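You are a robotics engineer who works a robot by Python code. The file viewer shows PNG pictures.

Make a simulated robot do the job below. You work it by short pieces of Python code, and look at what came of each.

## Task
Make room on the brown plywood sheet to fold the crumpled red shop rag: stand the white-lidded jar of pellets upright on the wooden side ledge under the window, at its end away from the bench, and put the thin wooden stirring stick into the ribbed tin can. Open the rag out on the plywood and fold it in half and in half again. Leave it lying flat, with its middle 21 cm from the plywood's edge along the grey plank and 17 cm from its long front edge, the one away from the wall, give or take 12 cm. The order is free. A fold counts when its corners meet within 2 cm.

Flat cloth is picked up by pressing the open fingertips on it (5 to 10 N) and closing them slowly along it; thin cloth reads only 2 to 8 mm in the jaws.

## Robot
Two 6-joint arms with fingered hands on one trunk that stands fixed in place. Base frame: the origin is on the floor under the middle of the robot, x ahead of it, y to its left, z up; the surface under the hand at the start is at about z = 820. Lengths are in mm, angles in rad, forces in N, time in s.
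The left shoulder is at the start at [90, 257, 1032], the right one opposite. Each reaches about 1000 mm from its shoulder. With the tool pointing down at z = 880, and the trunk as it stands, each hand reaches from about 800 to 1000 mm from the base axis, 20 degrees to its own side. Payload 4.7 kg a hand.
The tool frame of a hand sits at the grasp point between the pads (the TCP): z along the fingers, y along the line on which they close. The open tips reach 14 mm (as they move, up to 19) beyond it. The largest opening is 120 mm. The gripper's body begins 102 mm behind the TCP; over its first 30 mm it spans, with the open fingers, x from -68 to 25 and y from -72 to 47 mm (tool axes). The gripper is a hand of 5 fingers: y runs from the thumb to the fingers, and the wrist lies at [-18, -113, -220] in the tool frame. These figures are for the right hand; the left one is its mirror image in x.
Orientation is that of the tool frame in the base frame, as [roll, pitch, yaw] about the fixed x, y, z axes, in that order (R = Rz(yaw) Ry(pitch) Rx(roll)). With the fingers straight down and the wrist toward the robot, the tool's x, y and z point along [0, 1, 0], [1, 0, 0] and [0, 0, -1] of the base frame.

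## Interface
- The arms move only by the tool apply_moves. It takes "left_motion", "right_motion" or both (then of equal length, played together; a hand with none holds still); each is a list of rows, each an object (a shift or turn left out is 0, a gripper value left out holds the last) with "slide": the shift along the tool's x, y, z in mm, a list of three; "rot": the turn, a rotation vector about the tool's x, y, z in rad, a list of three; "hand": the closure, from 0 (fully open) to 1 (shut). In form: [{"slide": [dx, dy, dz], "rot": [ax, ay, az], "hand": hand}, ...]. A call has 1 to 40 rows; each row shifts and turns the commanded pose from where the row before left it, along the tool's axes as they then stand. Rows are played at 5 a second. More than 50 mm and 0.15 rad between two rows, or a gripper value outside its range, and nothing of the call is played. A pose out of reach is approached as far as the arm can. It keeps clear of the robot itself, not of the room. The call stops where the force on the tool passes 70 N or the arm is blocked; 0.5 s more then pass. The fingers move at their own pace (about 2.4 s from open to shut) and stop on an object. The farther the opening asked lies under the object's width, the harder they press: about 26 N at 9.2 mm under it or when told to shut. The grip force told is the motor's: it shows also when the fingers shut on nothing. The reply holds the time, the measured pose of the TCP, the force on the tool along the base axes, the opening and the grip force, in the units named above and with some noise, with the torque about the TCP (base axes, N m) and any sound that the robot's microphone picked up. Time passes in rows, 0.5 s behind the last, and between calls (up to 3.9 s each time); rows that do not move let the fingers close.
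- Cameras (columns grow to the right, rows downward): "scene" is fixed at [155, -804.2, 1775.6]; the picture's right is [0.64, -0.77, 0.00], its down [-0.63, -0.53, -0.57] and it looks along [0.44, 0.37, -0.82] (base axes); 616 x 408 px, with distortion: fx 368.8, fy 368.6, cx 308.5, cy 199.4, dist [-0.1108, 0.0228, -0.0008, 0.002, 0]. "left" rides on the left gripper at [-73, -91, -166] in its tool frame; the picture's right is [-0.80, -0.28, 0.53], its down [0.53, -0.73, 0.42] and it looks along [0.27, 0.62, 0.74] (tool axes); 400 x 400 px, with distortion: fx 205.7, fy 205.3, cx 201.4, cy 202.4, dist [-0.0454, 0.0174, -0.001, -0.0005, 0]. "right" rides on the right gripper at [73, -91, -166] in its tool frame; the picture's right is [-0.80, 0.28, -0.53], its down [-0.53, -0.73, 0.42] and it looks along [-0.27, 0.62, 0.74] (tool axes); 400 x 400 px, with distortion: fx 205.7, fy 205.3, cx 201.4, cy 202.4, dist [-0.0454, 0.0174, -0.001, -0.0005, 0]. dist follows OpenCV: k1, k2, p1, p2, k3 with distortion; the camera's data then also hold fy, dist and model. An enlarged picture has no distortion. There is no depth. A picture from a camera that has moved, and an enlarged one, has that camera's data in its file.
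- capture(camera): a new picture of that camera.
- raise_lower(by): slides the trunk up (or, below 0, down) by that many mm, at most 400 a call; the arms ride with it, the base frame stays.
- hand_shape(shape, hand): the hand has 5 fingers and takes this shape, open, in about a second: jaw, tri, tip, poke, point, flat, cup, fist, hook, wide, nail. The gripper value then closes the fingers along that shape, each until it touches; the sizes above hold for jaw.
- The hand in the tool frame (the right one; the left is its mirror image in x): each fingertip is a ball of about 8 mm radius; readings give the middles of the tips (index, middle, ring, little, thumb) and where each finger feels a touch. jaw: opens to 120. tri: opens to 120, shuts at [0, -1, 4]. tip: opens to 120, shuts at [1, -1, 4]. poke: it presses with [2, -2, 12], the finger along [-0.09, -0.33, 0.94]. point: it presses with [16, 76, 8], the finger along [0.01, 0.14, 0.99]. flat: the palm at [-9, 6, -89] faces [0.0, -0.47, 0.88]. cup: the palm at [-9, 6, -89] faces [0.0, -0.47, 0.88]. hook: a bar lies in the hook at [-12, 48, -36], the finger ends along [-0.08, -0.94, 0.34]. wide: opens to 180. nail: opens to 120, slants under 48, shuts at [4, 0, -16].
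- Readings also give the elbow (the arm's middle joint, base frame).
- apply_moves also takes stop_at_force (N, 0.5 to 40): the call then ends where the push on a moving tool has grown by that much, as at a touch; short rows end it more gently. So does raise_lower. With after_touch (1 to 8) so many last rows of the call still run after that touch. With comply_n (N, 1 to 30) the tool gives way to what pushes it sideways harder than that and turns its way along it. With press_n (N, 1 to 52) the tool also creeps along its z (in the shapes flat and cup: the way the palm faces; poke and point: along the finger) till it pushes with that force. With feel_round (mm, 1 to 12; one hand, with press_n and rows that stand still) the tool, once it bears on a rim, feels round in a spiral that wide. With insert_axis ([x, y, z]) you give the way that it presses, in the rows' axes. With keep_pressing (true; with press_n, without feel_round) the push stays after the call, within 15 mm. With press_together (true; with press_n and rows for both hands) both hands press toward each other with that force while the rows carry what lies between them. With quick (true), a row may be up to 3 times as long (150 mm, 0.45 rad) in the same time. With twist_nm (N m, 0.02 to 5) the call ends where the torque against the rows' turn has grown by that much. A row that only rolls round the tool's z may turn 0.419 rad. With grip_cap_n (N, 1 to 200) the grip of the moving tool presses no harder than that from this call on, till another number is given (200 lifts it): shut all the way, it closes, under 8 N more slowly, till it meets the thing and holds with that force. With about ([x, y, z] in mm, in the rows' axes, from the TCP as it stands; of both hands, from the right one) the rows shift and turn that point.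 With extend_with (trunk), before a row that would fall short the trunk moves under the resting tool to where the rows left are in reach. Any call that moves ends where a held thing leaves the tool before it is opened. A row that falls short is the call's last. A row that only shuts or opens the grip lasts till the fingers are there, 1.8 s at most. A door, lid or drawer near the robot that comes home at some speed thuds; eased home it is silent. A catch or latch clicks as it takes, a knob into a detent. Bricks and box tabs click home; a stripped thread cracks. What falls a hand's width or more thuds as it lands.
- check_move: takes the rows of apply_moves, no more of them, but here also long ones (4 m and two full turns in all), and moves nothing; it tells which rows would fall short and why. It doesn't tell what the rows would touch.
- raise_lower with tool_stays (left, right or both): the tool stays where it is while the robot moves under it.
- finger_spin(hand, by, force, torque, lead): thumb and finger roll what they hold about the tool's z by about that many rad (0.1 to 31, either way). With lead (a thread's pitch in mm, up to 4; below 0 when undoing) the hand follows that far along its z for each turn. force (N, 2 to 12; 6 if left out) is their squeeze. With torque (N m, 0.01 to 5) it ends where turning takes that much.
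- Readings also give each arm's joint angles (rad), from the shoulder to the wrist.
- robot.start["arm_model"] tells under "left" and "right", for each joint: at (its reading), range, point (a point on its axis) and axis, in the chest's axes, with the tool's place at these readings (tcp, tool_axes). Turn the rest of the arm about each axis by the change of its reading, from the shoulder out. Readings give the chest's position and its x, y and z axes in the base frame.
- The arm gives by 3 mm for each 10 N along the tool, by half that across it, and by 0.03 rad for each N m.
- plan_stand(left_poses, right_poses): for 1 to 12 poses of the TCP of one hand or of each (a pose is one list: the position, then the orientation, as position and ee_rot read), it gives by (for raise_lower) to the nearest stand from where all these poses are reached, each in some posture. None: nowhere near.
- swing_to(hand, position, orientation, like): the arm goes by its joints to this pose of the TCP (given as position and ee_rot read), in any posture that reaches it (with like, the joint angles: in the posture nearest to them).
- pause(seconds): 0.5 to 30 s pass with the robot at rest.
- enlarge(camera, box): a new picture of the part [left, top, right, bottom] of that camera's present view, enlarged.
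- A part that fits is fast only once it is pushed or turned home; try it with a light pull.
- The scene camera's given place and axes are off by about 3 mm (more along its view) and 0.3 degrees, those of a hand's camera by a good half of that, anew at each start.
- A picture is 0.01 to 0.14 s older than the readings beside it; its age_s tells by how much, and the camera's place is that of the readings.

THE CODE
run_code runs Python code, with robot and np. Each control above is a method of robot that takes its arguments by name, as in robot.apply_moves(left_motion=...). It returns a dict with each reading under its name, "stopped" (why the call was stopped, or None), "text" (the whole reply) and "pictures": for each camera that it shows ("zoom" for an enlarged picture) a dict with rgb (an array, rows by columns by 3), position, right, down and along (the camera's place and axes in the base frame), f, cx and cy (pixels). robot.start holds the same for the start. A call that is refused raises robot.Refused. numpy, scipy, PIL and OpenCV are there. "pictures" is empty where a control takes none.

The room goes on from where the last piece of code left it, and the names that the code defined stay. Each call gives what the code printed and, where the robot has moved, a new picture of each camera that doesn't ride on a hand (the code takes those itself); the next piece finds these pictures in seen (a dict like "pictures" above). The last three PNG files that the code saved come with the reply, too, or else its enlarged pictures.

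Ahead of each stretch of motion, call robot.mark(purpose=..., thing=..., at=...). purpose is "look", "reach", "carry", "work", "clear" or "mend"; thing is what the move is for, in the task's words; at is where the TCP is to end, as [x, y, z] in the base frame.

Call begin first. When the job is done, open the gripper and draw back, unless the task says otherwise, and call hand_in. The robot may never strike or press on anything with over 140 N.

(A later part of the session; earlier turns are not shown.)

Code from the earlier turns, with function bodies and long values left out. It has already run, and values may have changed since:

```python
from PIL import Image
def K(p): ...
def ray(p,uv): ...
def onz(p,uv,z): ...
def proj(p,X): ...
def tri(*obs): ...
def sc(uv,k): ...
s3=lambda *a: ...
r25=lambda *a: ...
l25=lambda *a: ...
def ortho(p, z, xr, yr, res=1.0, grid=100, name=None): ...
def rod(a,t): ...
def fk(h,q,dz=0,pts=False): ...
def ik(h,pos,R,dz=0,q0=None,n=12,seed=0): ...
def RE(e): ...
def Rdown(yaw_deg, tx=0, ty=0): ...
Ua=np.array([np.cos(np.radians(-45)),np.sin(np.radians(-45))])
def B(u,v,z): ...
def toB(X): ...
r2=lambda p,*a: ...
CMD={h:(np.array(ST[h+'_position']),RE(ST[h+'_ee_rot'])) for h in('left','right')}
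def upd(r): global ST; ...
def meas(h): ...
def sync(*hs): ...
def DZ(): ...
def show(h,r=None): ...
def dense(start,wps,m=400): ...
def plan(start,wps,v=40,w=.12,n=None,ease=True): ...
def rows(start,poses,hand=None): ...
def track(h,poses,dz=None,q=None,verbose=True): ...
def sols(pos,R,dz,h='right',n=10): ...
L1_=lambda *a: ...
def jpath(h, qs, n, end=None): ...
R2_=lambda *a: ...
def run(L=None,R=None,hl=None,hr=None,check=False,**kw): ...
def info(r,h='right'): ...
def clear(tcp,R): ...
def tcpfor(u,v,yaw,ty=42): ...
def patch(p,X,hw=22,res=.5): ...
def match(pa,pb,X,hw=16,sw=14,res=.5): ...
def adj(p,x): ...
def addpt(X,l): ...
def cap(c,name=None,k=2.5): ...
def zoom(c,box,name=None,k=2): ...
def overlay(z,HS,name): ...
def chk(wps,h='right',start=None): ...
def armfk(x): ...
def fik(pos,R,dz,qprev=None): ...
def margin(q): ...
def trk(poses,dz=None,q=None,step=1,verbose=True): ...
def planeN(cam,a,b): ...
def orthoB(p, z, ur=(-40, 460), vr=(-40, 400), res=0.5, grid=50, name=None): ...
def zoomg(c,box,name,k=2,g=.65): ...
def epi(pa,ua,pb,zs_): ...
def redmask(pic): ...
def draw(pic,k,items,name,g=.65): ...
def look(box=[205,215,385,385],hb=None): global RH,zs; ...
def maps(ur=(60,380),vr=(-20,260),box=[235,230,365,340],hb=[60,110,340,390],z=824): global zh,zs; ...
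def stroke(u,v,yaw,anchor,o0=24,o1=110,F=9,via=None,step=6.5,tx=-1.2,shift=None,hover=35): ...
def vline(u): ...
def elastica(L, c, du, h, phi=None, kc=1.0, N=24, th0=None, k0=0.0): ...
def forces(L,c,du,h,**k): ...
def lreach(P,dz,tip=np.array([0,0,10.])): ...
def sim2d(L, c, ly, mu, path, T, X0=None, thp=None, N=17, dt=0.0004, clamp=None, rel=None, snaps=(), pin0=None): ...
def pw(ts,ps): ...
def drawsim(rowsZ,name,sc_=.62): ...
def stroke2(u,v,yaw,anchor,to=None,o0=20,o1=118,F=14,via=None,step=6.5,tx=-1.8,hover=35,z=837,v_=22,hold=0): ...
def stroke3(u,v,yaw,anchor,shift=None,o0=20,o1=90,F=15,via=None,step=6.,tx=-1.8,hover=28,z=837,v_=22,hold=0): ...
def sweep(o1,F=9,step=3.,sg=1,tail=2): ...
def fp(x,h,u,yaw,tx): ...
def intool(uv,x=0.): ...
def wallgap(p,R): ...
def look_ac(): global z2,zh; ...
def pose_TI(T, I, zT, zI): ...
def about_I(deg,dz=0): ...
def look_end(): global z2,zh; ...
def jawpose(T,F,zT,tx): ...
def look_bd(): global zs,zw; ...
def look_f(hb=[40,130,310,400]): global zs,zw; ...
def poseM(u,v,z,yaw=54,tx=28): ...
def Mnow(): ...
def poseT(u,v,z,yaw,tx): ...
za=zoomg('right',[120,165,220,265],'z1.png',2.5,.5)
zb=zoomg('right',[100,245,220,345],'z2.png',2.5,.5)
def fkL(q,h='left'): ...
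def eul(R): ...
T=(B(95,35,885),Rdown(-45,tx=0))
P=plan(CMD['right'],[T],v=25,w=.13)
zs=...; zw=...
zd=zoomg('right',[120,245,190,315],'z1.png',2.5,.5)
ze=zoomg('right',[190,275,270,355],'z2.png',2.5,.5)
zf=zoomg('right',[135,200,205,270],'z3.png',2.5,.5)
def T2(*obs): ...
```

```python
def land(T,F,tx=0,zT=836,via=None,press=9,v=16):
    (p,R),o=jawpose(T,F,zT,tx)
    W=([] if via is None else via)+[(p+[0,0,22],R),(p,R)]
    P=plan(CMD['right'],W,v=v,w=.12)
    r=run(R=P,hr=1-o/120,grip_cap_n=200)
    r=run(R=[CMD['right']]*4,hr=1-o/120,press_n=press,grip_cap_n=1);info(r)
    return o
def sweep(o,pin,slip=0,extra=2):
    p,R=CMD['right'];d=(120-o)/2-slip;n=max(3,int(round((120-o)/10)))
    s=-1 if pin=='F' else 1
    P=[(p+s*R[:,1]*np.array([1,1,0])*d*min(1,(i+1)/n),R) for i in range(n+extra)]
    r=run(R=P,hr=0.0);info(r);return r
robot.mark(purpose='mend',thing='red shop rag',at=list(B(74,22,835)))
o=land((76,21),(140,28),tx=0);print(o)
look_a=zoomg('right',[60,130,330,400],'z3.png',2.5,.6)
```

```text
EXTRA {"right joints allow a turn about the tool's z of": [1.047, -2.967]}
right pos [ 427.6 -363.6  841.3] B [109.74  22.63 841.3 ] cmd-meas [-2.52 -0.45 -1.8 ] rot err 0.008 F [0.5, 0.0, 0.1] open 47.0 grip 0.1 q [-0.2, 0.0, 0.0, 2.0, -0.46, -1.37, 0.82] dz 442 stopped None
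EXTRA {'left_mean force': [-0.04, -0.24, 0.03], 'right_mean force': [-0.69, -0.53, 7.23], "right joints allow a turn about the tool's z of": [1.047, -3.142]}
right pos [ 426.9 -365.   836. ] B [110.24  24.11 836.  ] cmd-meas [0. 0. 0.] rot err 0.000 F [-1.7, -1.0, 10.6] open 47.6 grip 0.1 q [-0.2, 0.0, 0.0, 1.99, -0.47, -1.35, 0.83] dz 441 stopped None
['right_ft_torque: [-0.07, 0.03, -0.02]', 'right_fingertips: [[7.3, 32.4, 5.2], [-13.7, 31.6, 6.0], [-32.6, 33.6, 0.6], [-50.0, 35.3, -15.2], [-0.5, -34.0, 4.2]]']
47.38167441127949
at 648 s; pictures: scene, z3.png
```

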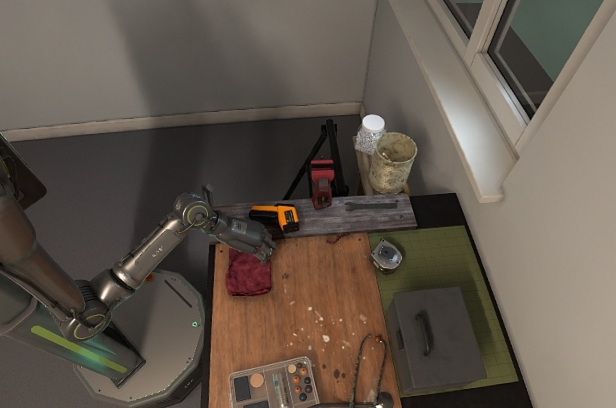

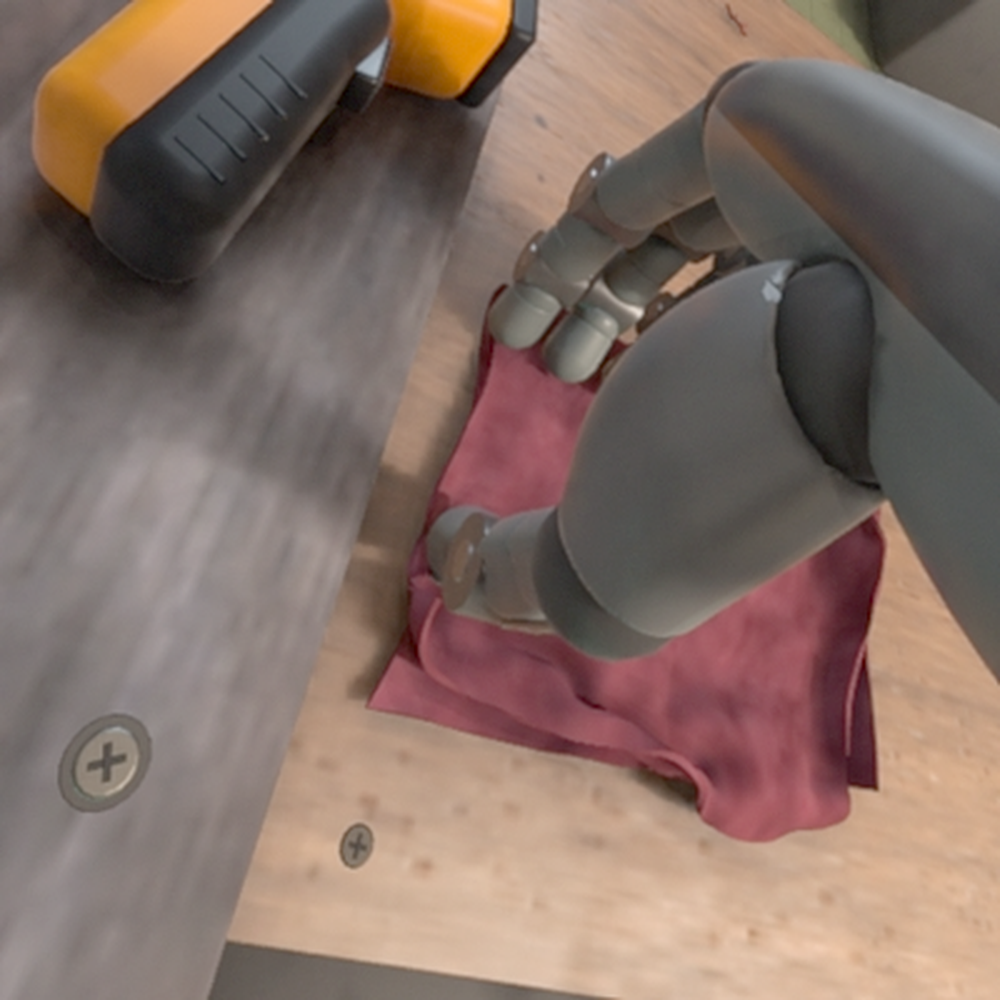

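```python
r=sweep(o,'F')
p,R=CMD['right']
robot.mark(purpose='clear',thing='red shop rag',at=list(B(92,40,882)))
r=run(R=plan(CMD['right'],[(p+[0,0,22],R),(B(92,40,882),R)],v=16),hr=0.0);sync('right')
zw=zoomg('right',[60,130,330,400],'z3.png',2.5,.6)
zs=zoomg('scene',[215,225,305,315],'z1.png',2.,.6)
Image.fromarray(np.hstack([orthoB(p,826,(-10,210),(-20,200),res=.35,grid=20) for p in (zw,zs)])).save('o1.png')
```

```text
EXTRA {'left_mean force': [-0.27, -0.01, 0.09], 'right_mean force': [0.76, -0.92, 4.78], "right joints allow a turn about the tool's z of": [0.175, -2.967]}
right pos [ 404.6 -335.8  834.8] B [ 73.82  19.23 834.8 ] cmd-meas [-0.62 -1.04  1.2 ] rot err 0.015 F [1.7, -0.6, 5.9] open 112.9 grip 0.1 q [-0.27, -0.12, 0.0, 2.02, -0.56, -1.28, 0.78] dz 441 stopped None
['right_ft_torque: [-0.35, -0.17, 0.07]', 'right_fingertips: [[7.8, 68.0, 4.8], [-13.0, 67.6, 4.6], [-33.1, 68.6, 0.3], [-50.4, 66.6, -21.5], [0.0, -69.1, 2.2]]']
EXTRA {"right joints allow a turn about the tool's z of": [0.873, -2.967]}
right pos [ 402.4 -360.2  878.5] B [ 89.52  38.04 878.5 ] cmd-meas [ 0.37 -3.14  3.5 ] rot err 0.006 F [0.4, -0.6, 0.2] open 113.6 grip 0.0 q [-0.24, -0.02, 0.0, 2.15, -0.47, -1.45, 0.76] dz 442 stopped None
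at 654 s; pictures: scene, z3.png, z1.png, o1.png
```

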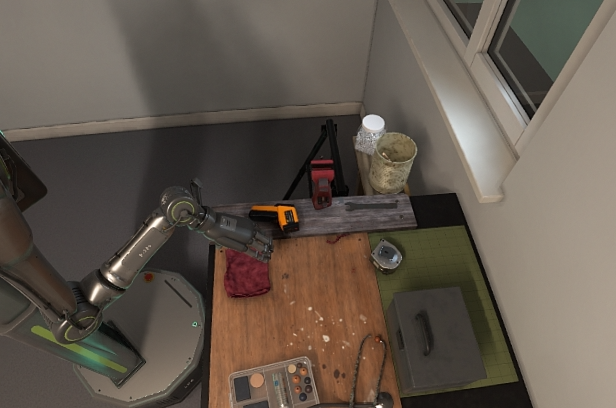

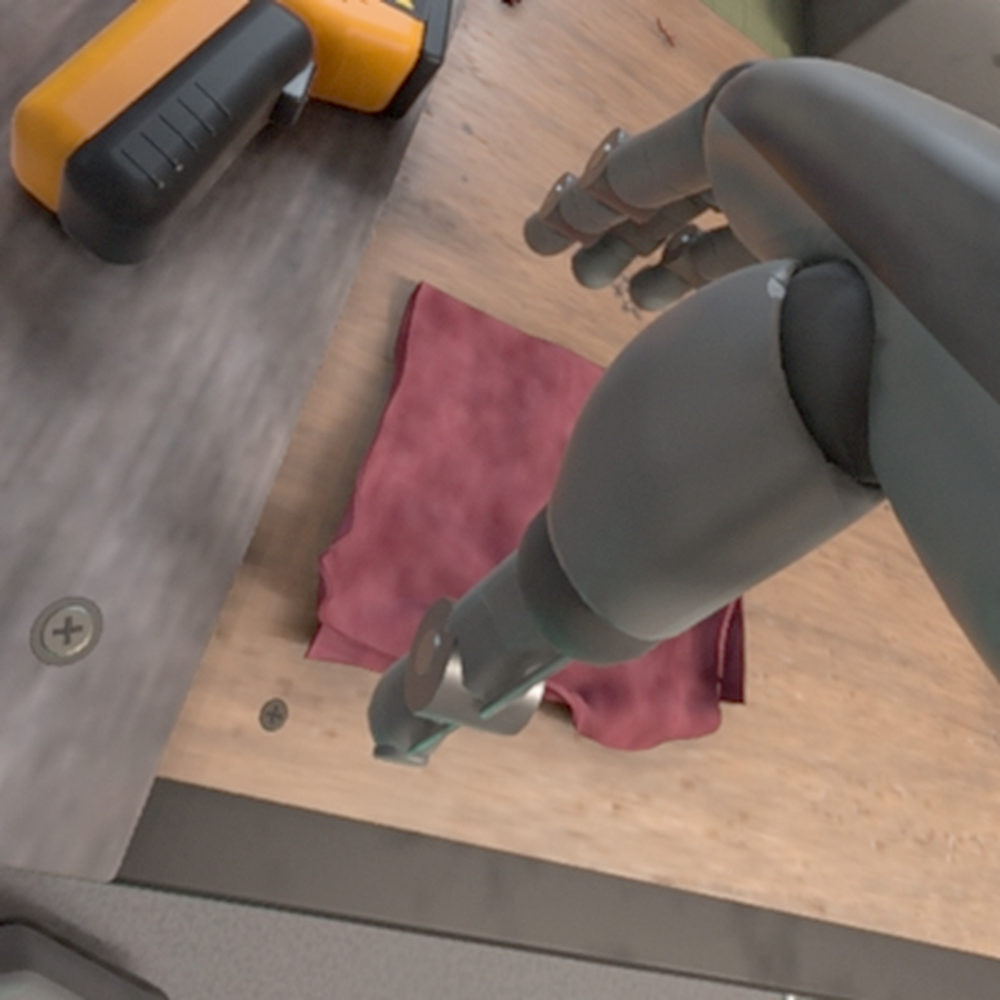

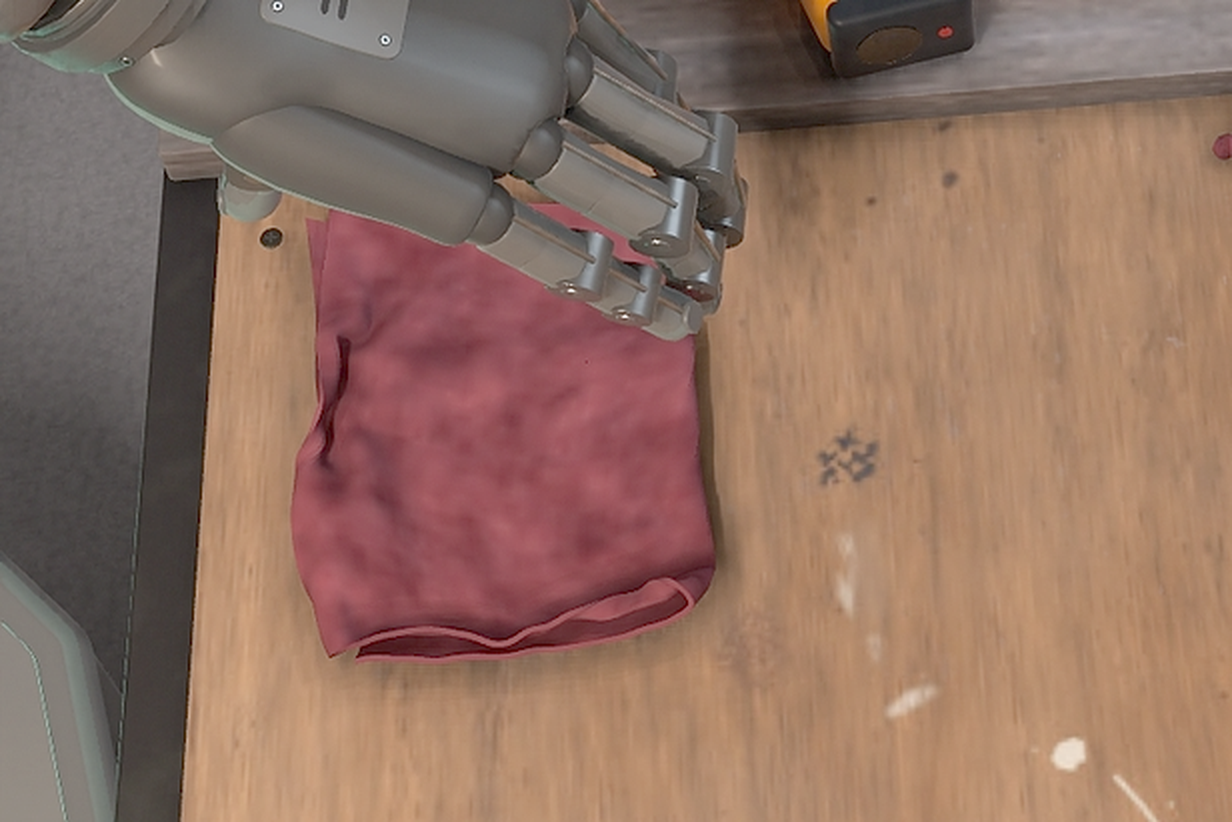

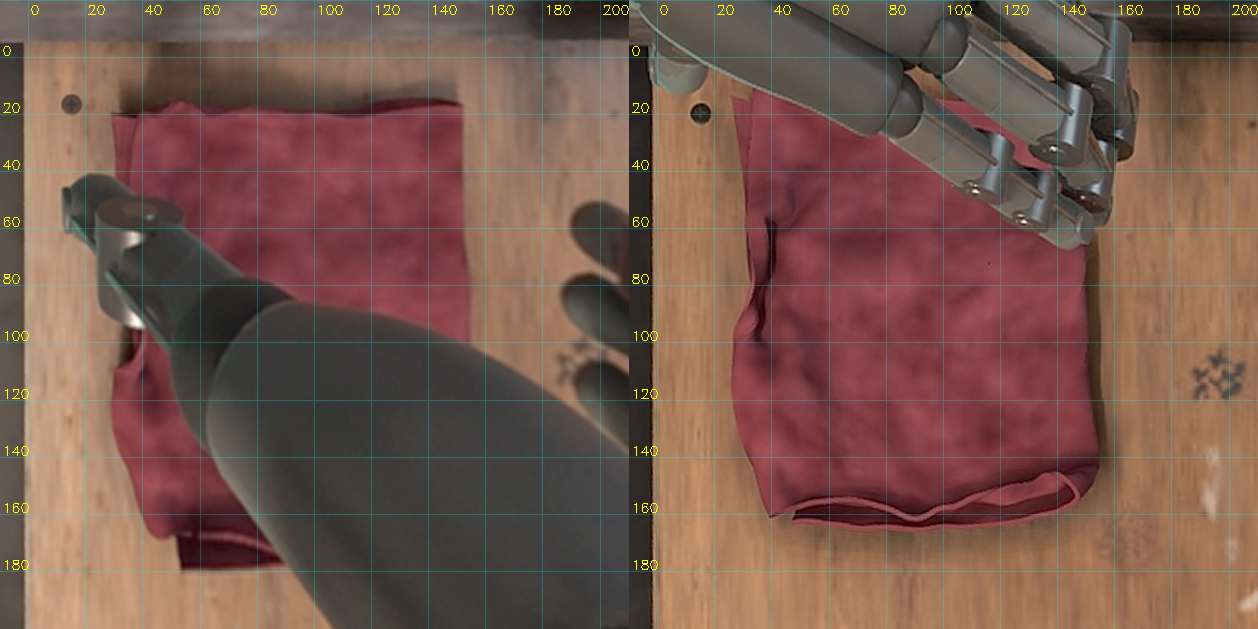

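```python
zd=zoomg('right',[120,255,190,325],'z1.png',2.5,.5)
zs2=zoomg('scene',[220,240,256,266],'z2.png',2.,.5)
```

```text
at 657 s; pictures: z1.png, z2.png
```

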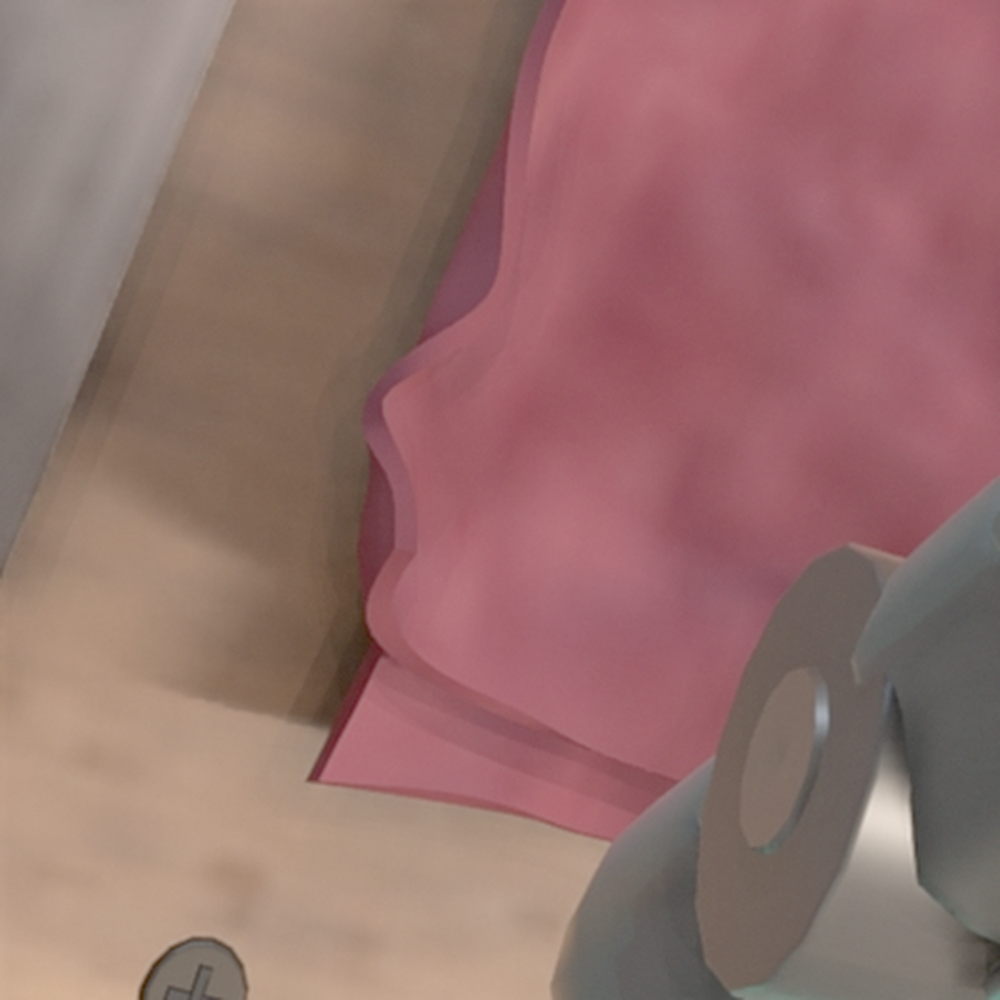

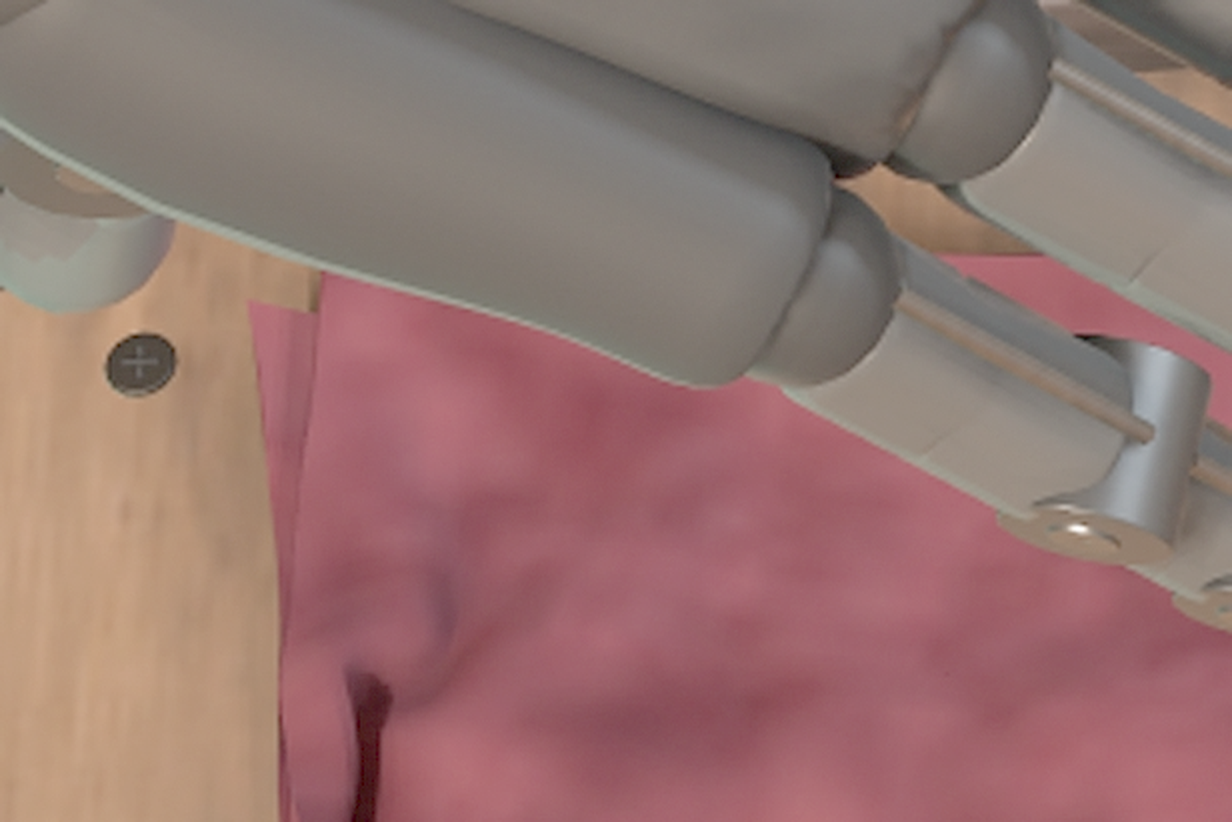

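```python
robot.mark(purpose='mend',thing='red shop rag',at=list(B(72,76,835)))
o=land((62,77),(138,76),tx=0)
r=sweep(o,'F')
p,R=CMD['right']
robot.mark(purpose='clear',thing='red shop rag',at=list(B(80,90,880)))
r=run(R=plan(CMD['right'],[(p+[0,0,22],R),(B(80,90,880),R)],v=16),hr=0.0);sync('right')
zw=zoomg('right',[60,130,330,400],'z3.png',2.5,.6)
zs=zoomg('scene',[215,225,305,315],'z1.png',2.,.6)
Image.fromarray(np.hstack([orthoB(p,826,(-10,210),(-20,200),res=.35,grid=20) for p in (zw,zs)])).save('o1.png')
```

```text
EXTRA {"right joints allow a turn about the tool's z of": [1.222, -2.967]}
right pos [ 382.2 -396.8  838.8] B [101.12  78.21 838.8 ] cmd-meas [0.49 1.64 0.7 ] rot err 0.002 F [0.5, -0.9, 0.3] open 58.4 grip 0.0 q [-0.33, 0.12, 0.0, 2.08, -0.3, -1.28, 0.76] dz 442 stopped None
EXTRA {'left_mean force': [-0.17, -0.2, -0.23], 'right_mean force': [-0.65, -0.32, 6.98], "right joints allow a turn about the tool's z of": [1.222, -2.967]}
right pos [ 382.3 -397.2  834.7] B [101.47  78.42 834.7 ] cmd-meas [0. 0. 0.] rot err 0.000 F [-2.0, -0.1, 10.4] open 59.0 grip 0.0 q [-0.33, 0.12, 0.0, 2.06, -0.31, -1.26, 0.76] dz 440 stopped None
['right_ft_torque: [-0.07, -0.03, -0.03]', 'right_fingertips: [[7.2, 36.9, 4.6], [-12.7, 36.7, 5.0], [-33.0, 38.8, -0.5], [-50.8, 41.8, -15.4], [0.4, -38.9, 3.2]]']
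EXTRA {'left_mean force': [0.28, -0.04, 0.01], 'right_mean force': [0.64, 0.29, 4.93], 'right_touch': [None, [-9.6, 69.9, 13.6], None, None, None], "right joints allow a turn about the tool's z of": [1.222, -2.967]}
right pos [ 358.5 -374.1  833.9] B [ 68.31  78.91 833.9 ] cmd-meas [ 1.9  -1.88  0.8 ] rot err 0.007 F [0.8, -0.4, 5.5] open 118.8 grip 0.0 q [-0.38, 0.04, 0.0, 2.1, -0.36, -1.23, 0.72] dz 441 stopped None
['right_ft_torque: [0.02, 0.06, -0.1]', 'right_fingertips: [[6.8, 67.0, 3.6], [-12.8, 67.4, 4.5], [-32.9, 68.9, -0.3], [-50.1, 67.3, -22.0], [0.1, -69.3, 2.1]]', 'right_touch: [-, [-9.6, 69.9, 13.6], -, -, -]']
EXTRA {"right joints allow a turn about the tool's z of": [1.047, -2.967]}
right pos [ 360.3 -389.1  877.4] B [ 80.19  88.25 877.4 ] cmd-meas [-1.37 -1.11  2.6 ] rot err 0.007 F [0.1, 0.0, -0.6] open 117.2 grip 0.0 q [-0.37, 0.11, 0.0, 2.22, -0.3, -1.37, 0.72] dz 441 stopped None
at 665 s; pictures: scene, z3.png, z1.png, o1.png
```

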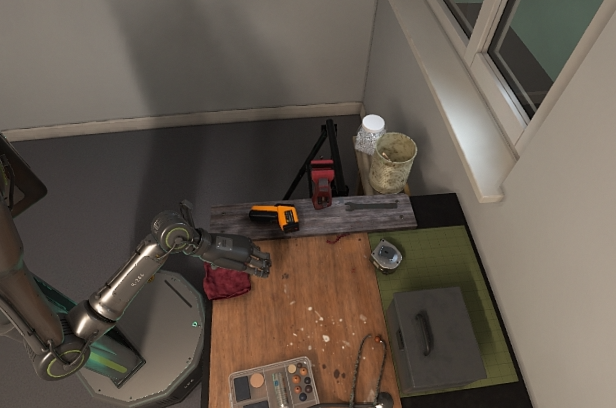

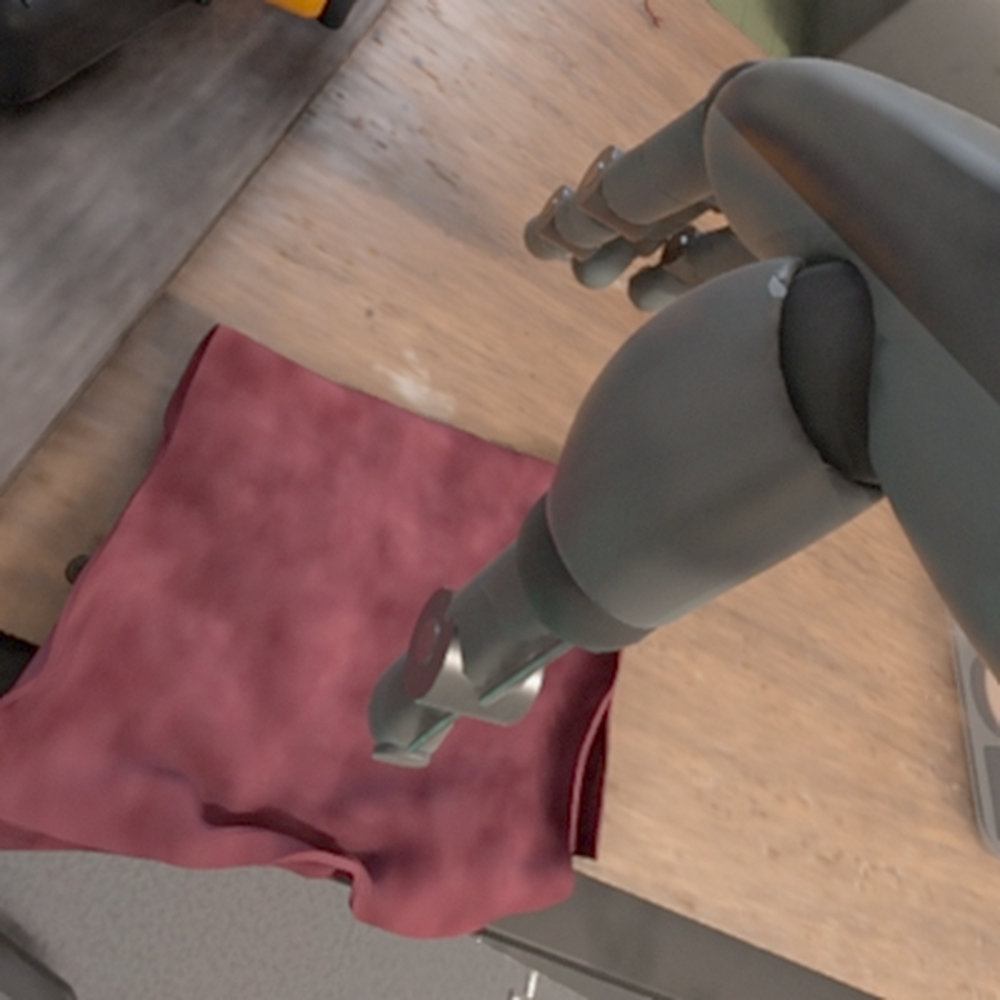

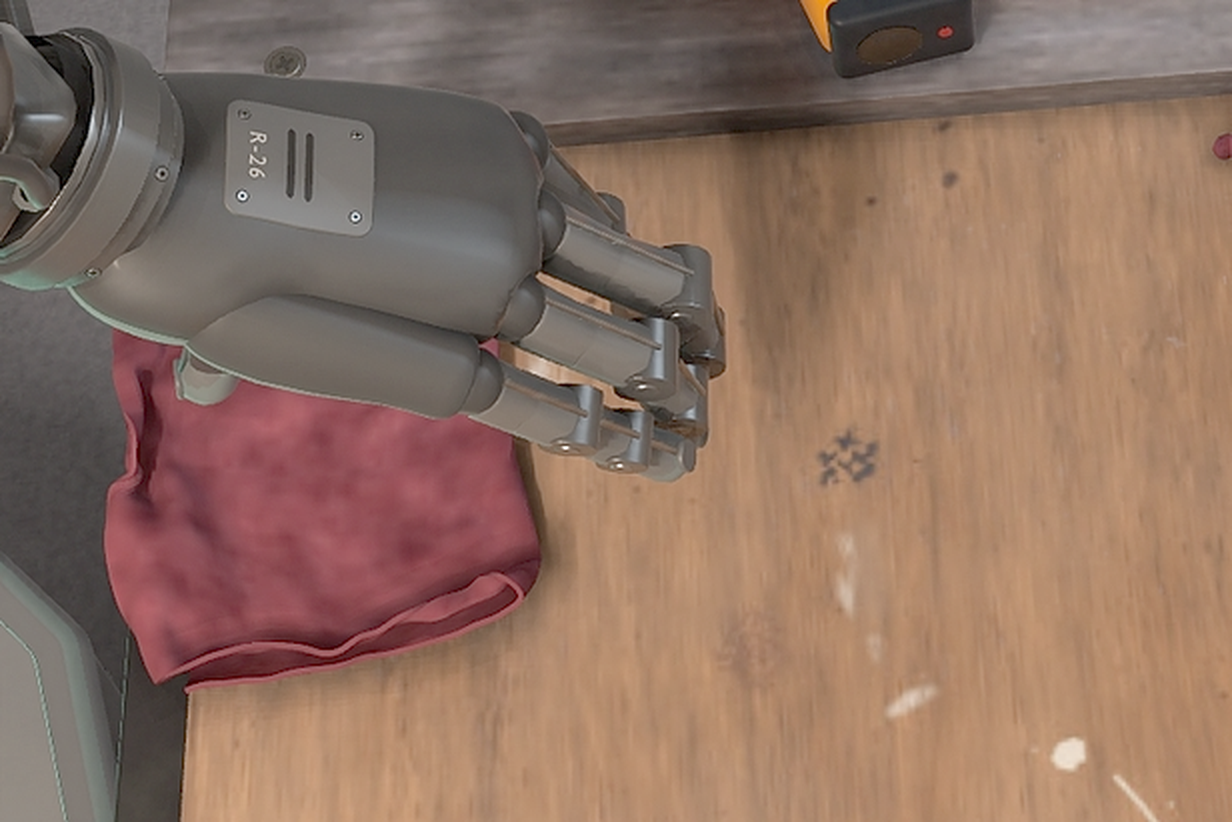

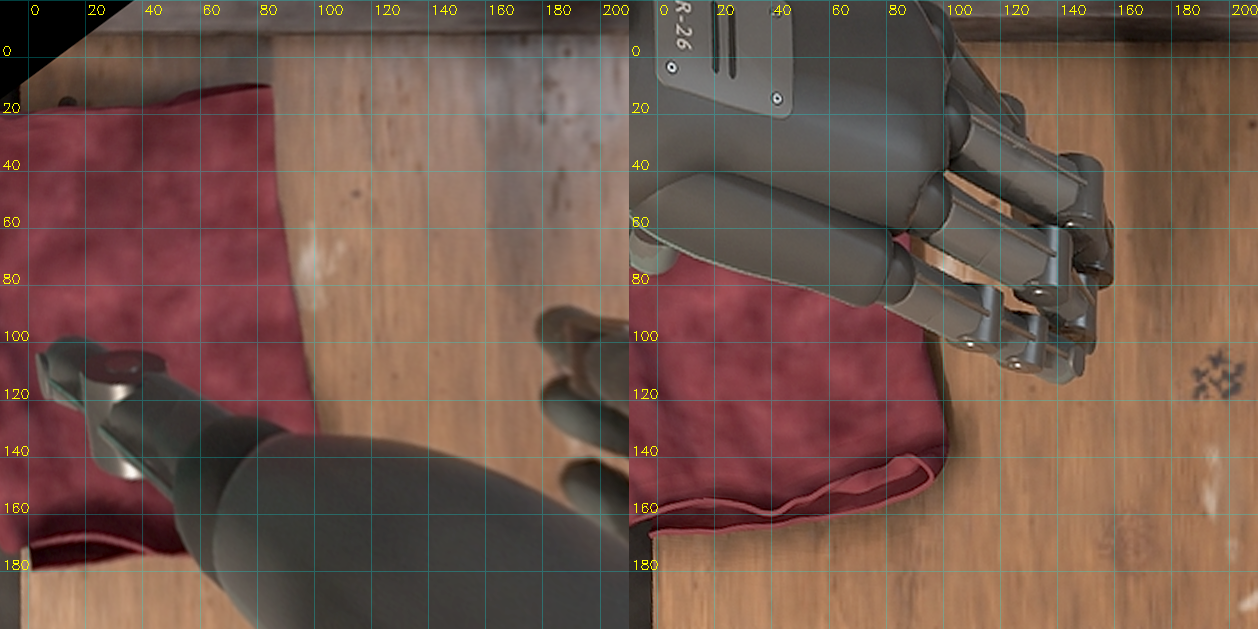

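```python
robot.mark(purpose='mend',thing='red shop rag',at=list(B(122,85,835)))
o=land((12,88),(64,82),tx=1.0,zT=837,press=6)
p,R=CMD['right']
(p2,R2),_=jawpose((96,85),(148.3,85),837,1.0)
p2[2]=p[2]
r=run(R=plan(CMD['right'],[(p2,R2)],v=12),press_n=6);info(r)
zw=zoomg('right',[60,130,330,400],'z3.png',2.5,.6)
zs=zoomg('scene',[215,225,305,315],'z1.png',2.,.6)
Image.fromarray(np.hstack([orthoB(p,826,(-10,210),(-20,200),res=.35,grid=20) for p in (zw,zs)])).save('o1.png')
```

```text
EXTRA {"right joints allow a turn about the tool's z of": [1.222, -2.793]}
right pos [ 331.9 -357.   839.3] B [ 37.41  85.63 839.3 ] cmd-meas [ 1.02 -0.35  0.74] rot err 0.005 F [-1.5, 0.1, -0.3] open 63.3 grip 0.1 q [-0.46, 0.0, 0.0, 2.16, -0.3, -1.19, 0.59] dz 441 stopped None
EXTRA {'left_mean force': [-0.11, -0.28, 0.09], 'right_mean force': [0.62, -0.08, 2.53], "right joints allow a turn about the tool's z of": [1.396, -2.793]}
right pos [ 332.4 -358.   834.8] B [ 38.47  85.98 834.8 ] cmd-meas [0. 0. 0.] rot err 0.000 F [0.7, -0.3, 5.9] open 25.8 grip 1.3 q [-0.46, 0.0, 0.0, 2.15, -0.31, -1.18, 0.6] dz 441 stopped None
['right_ft_torque: [-0.09, -0.07, 0.03]', 'right_fingertips: [[6.8, 17.5, 4.3], [-13.4, 19.8, 3.7], [-32.8, 14.9, -0.1], [-51.2, 18.0, -13.8], [0.0, -21.6, 2.5]]']
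EXTRA {"right joints allow a turn about the tool's z of": [1.047, -2.967]}
right pos [ 390.8 -416.8  835.6] B [121.34  86.27 835.6 ] cmd-meas [0. 0. 0.] rot err 0.000 F [-1.1, 1.3, 5.0] open 11.4 grip 0.9 q [-0.29, 0.19, 0.0, 2.04, -0.25, -1.31, 0.8] dz 441 stopped None
['right_ft_torque: [-0.02, -0.02, -0.02]', 'right_fingertips: [[7.3, 8.4, 4.3], [-13.0, 10.7, 3.5], [-32.9, 6.6, 0.2], [-49.5, 8.7, -14.0], [0.0, -18.3, 3.0]]']
at 671 s; pictures: scene, z3.png, z1.png, o1.png
```

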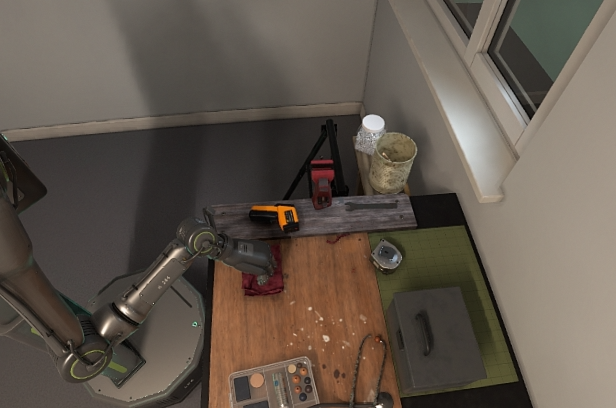

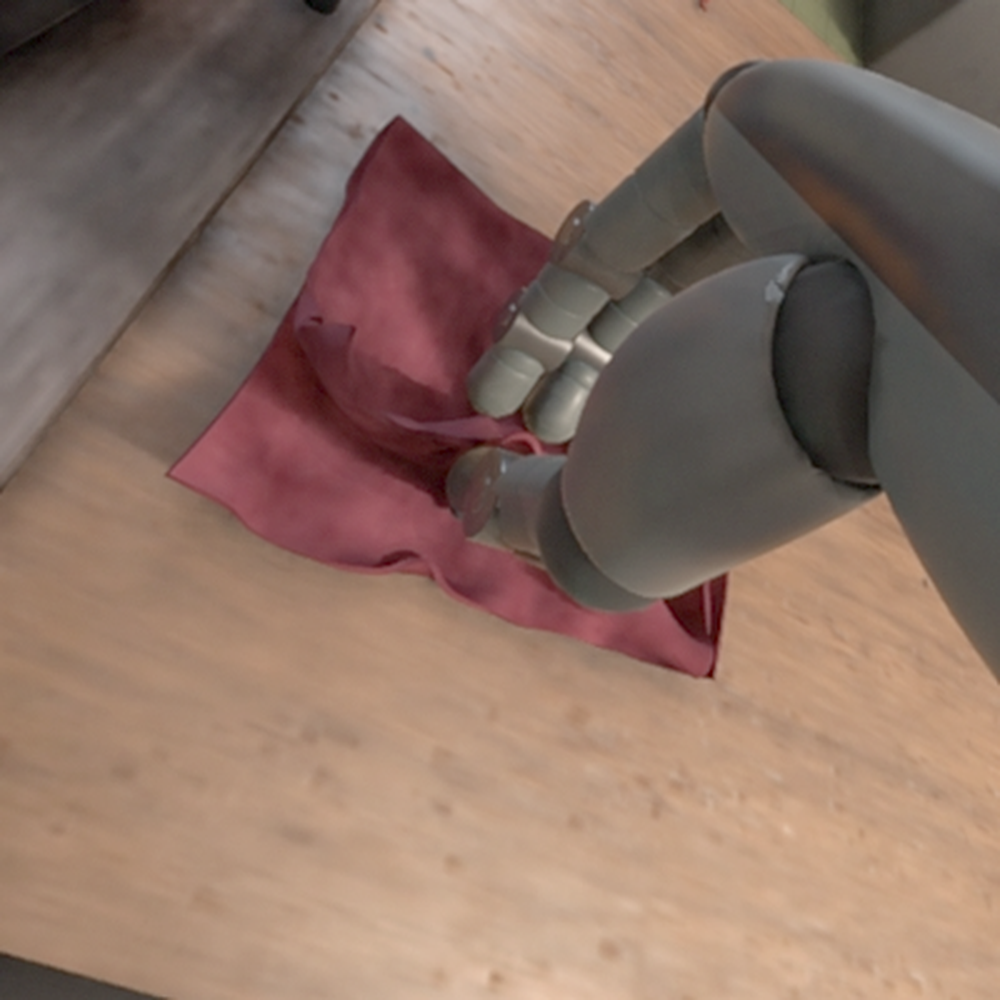

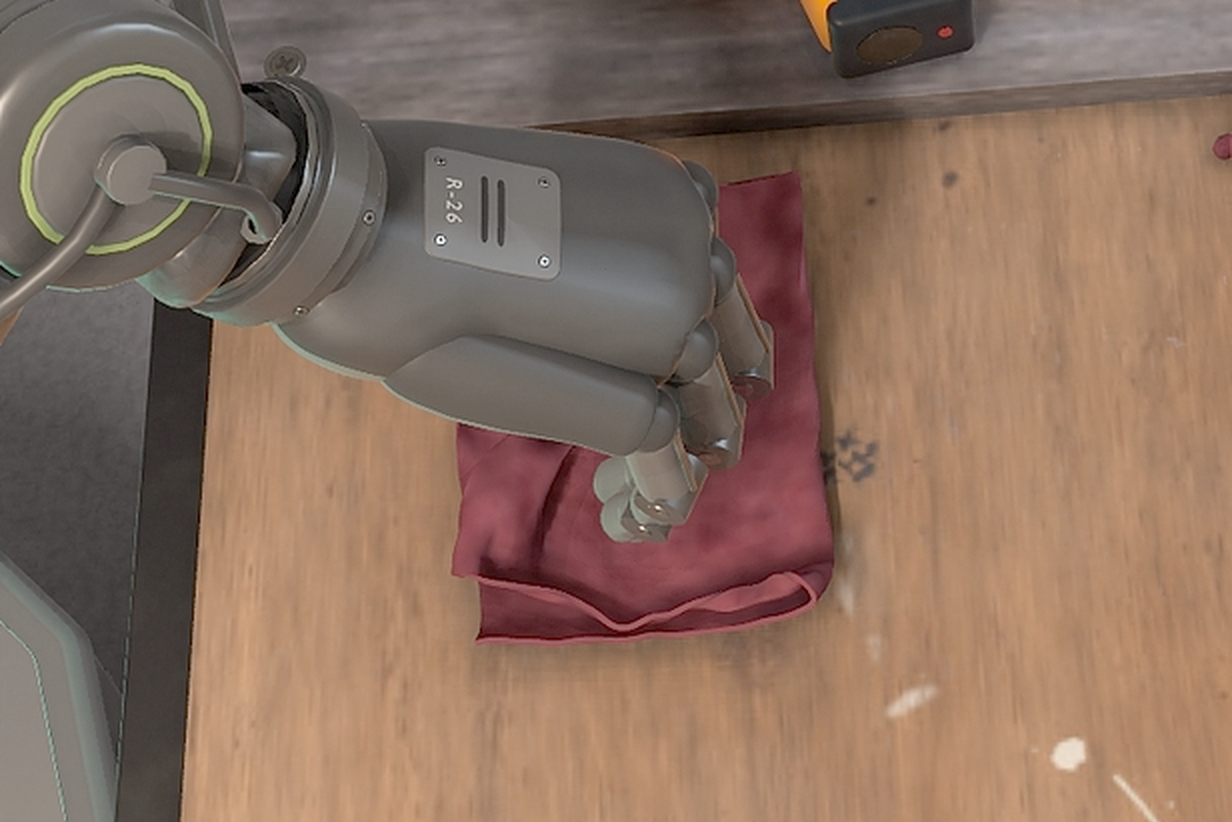

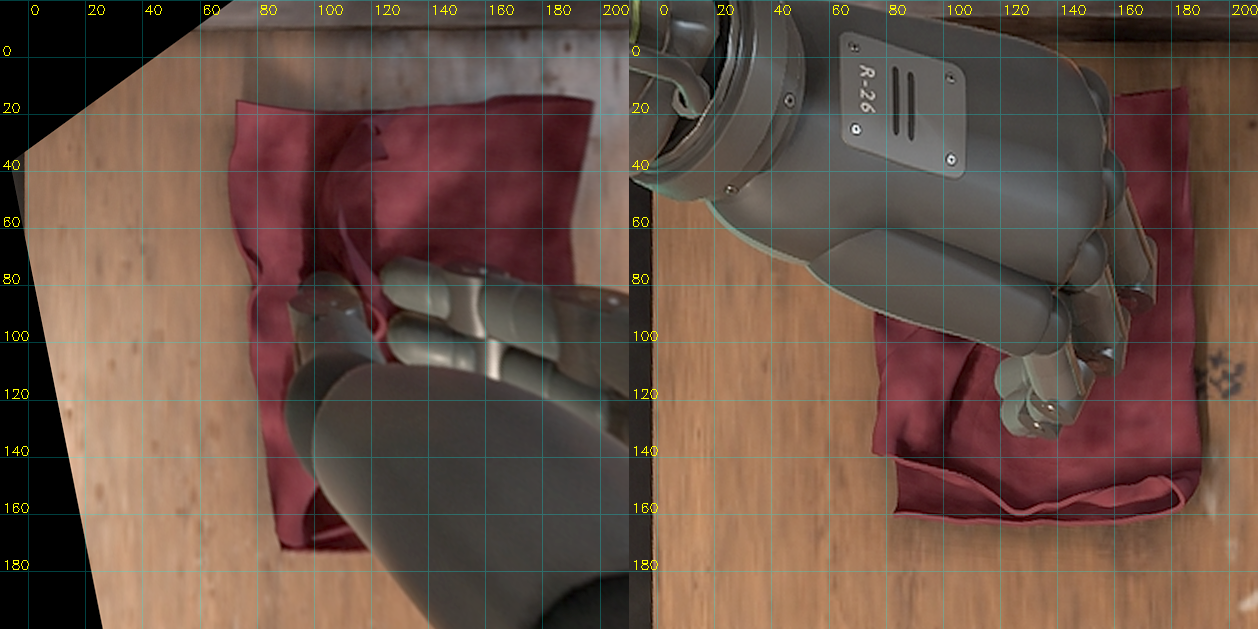

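```python
p,R=CMD['right']
robot.mark(purpose='mend',thing='red shop rag',at=list(B(112,86,885)))
U3=np.r_[Ua,0]
P=[(p+[0,0,3],R),(p+[0,0,6],R),(p+[0,0,9]-3*U3,R),(p+[0,0,13]-6*U3,R),(p+[0,0,19]-8*U3,R),(p+[0,0,28]-9*U3,R),(p+[0,0,38]-9*U3,R),(p+[0,0,47]-9*U3,R),(p+[0,0,52]-9*U3,R)]
h0=1-11/120
r=run(R=P,hr=[h0,h0]+[1-50/120]*7,grip_cap_n=200);sync('right')
def look_q(hb=[60,130,330,400]):
    global zw,zs
    zw=zoomg('right',hb,'z3.png',2.5,.6)
    zs=zoomg('scene',[215,225,305,315],'z1.png',2.,.6)
    Image.fromarray(np.hstack([orthoB(p,826,(10,230),(-20,200),res=.35,grid=20) for p in (zw,zs)])).save('o1.png')
look_q()
```

```text
EXTRA {"right joints allow a turn about the tool's z of": [0.873, -2.967]}
right pos [ 385.7 -410.9  883.9] B [113.56  85.7  883.9 ] cmd-meas [-1.26  0.46  3.7 ] rot err 0.001 F [0.1, -0.1, 0.1] open 49.6 grip 0.0 q [-0.29, 0.21, 0.0, 2.19, -0.23, -1.46, 0.78] dz 441 stopped None
at 673 s; pictures: scene, z3.png, z1.png, o1.png
```

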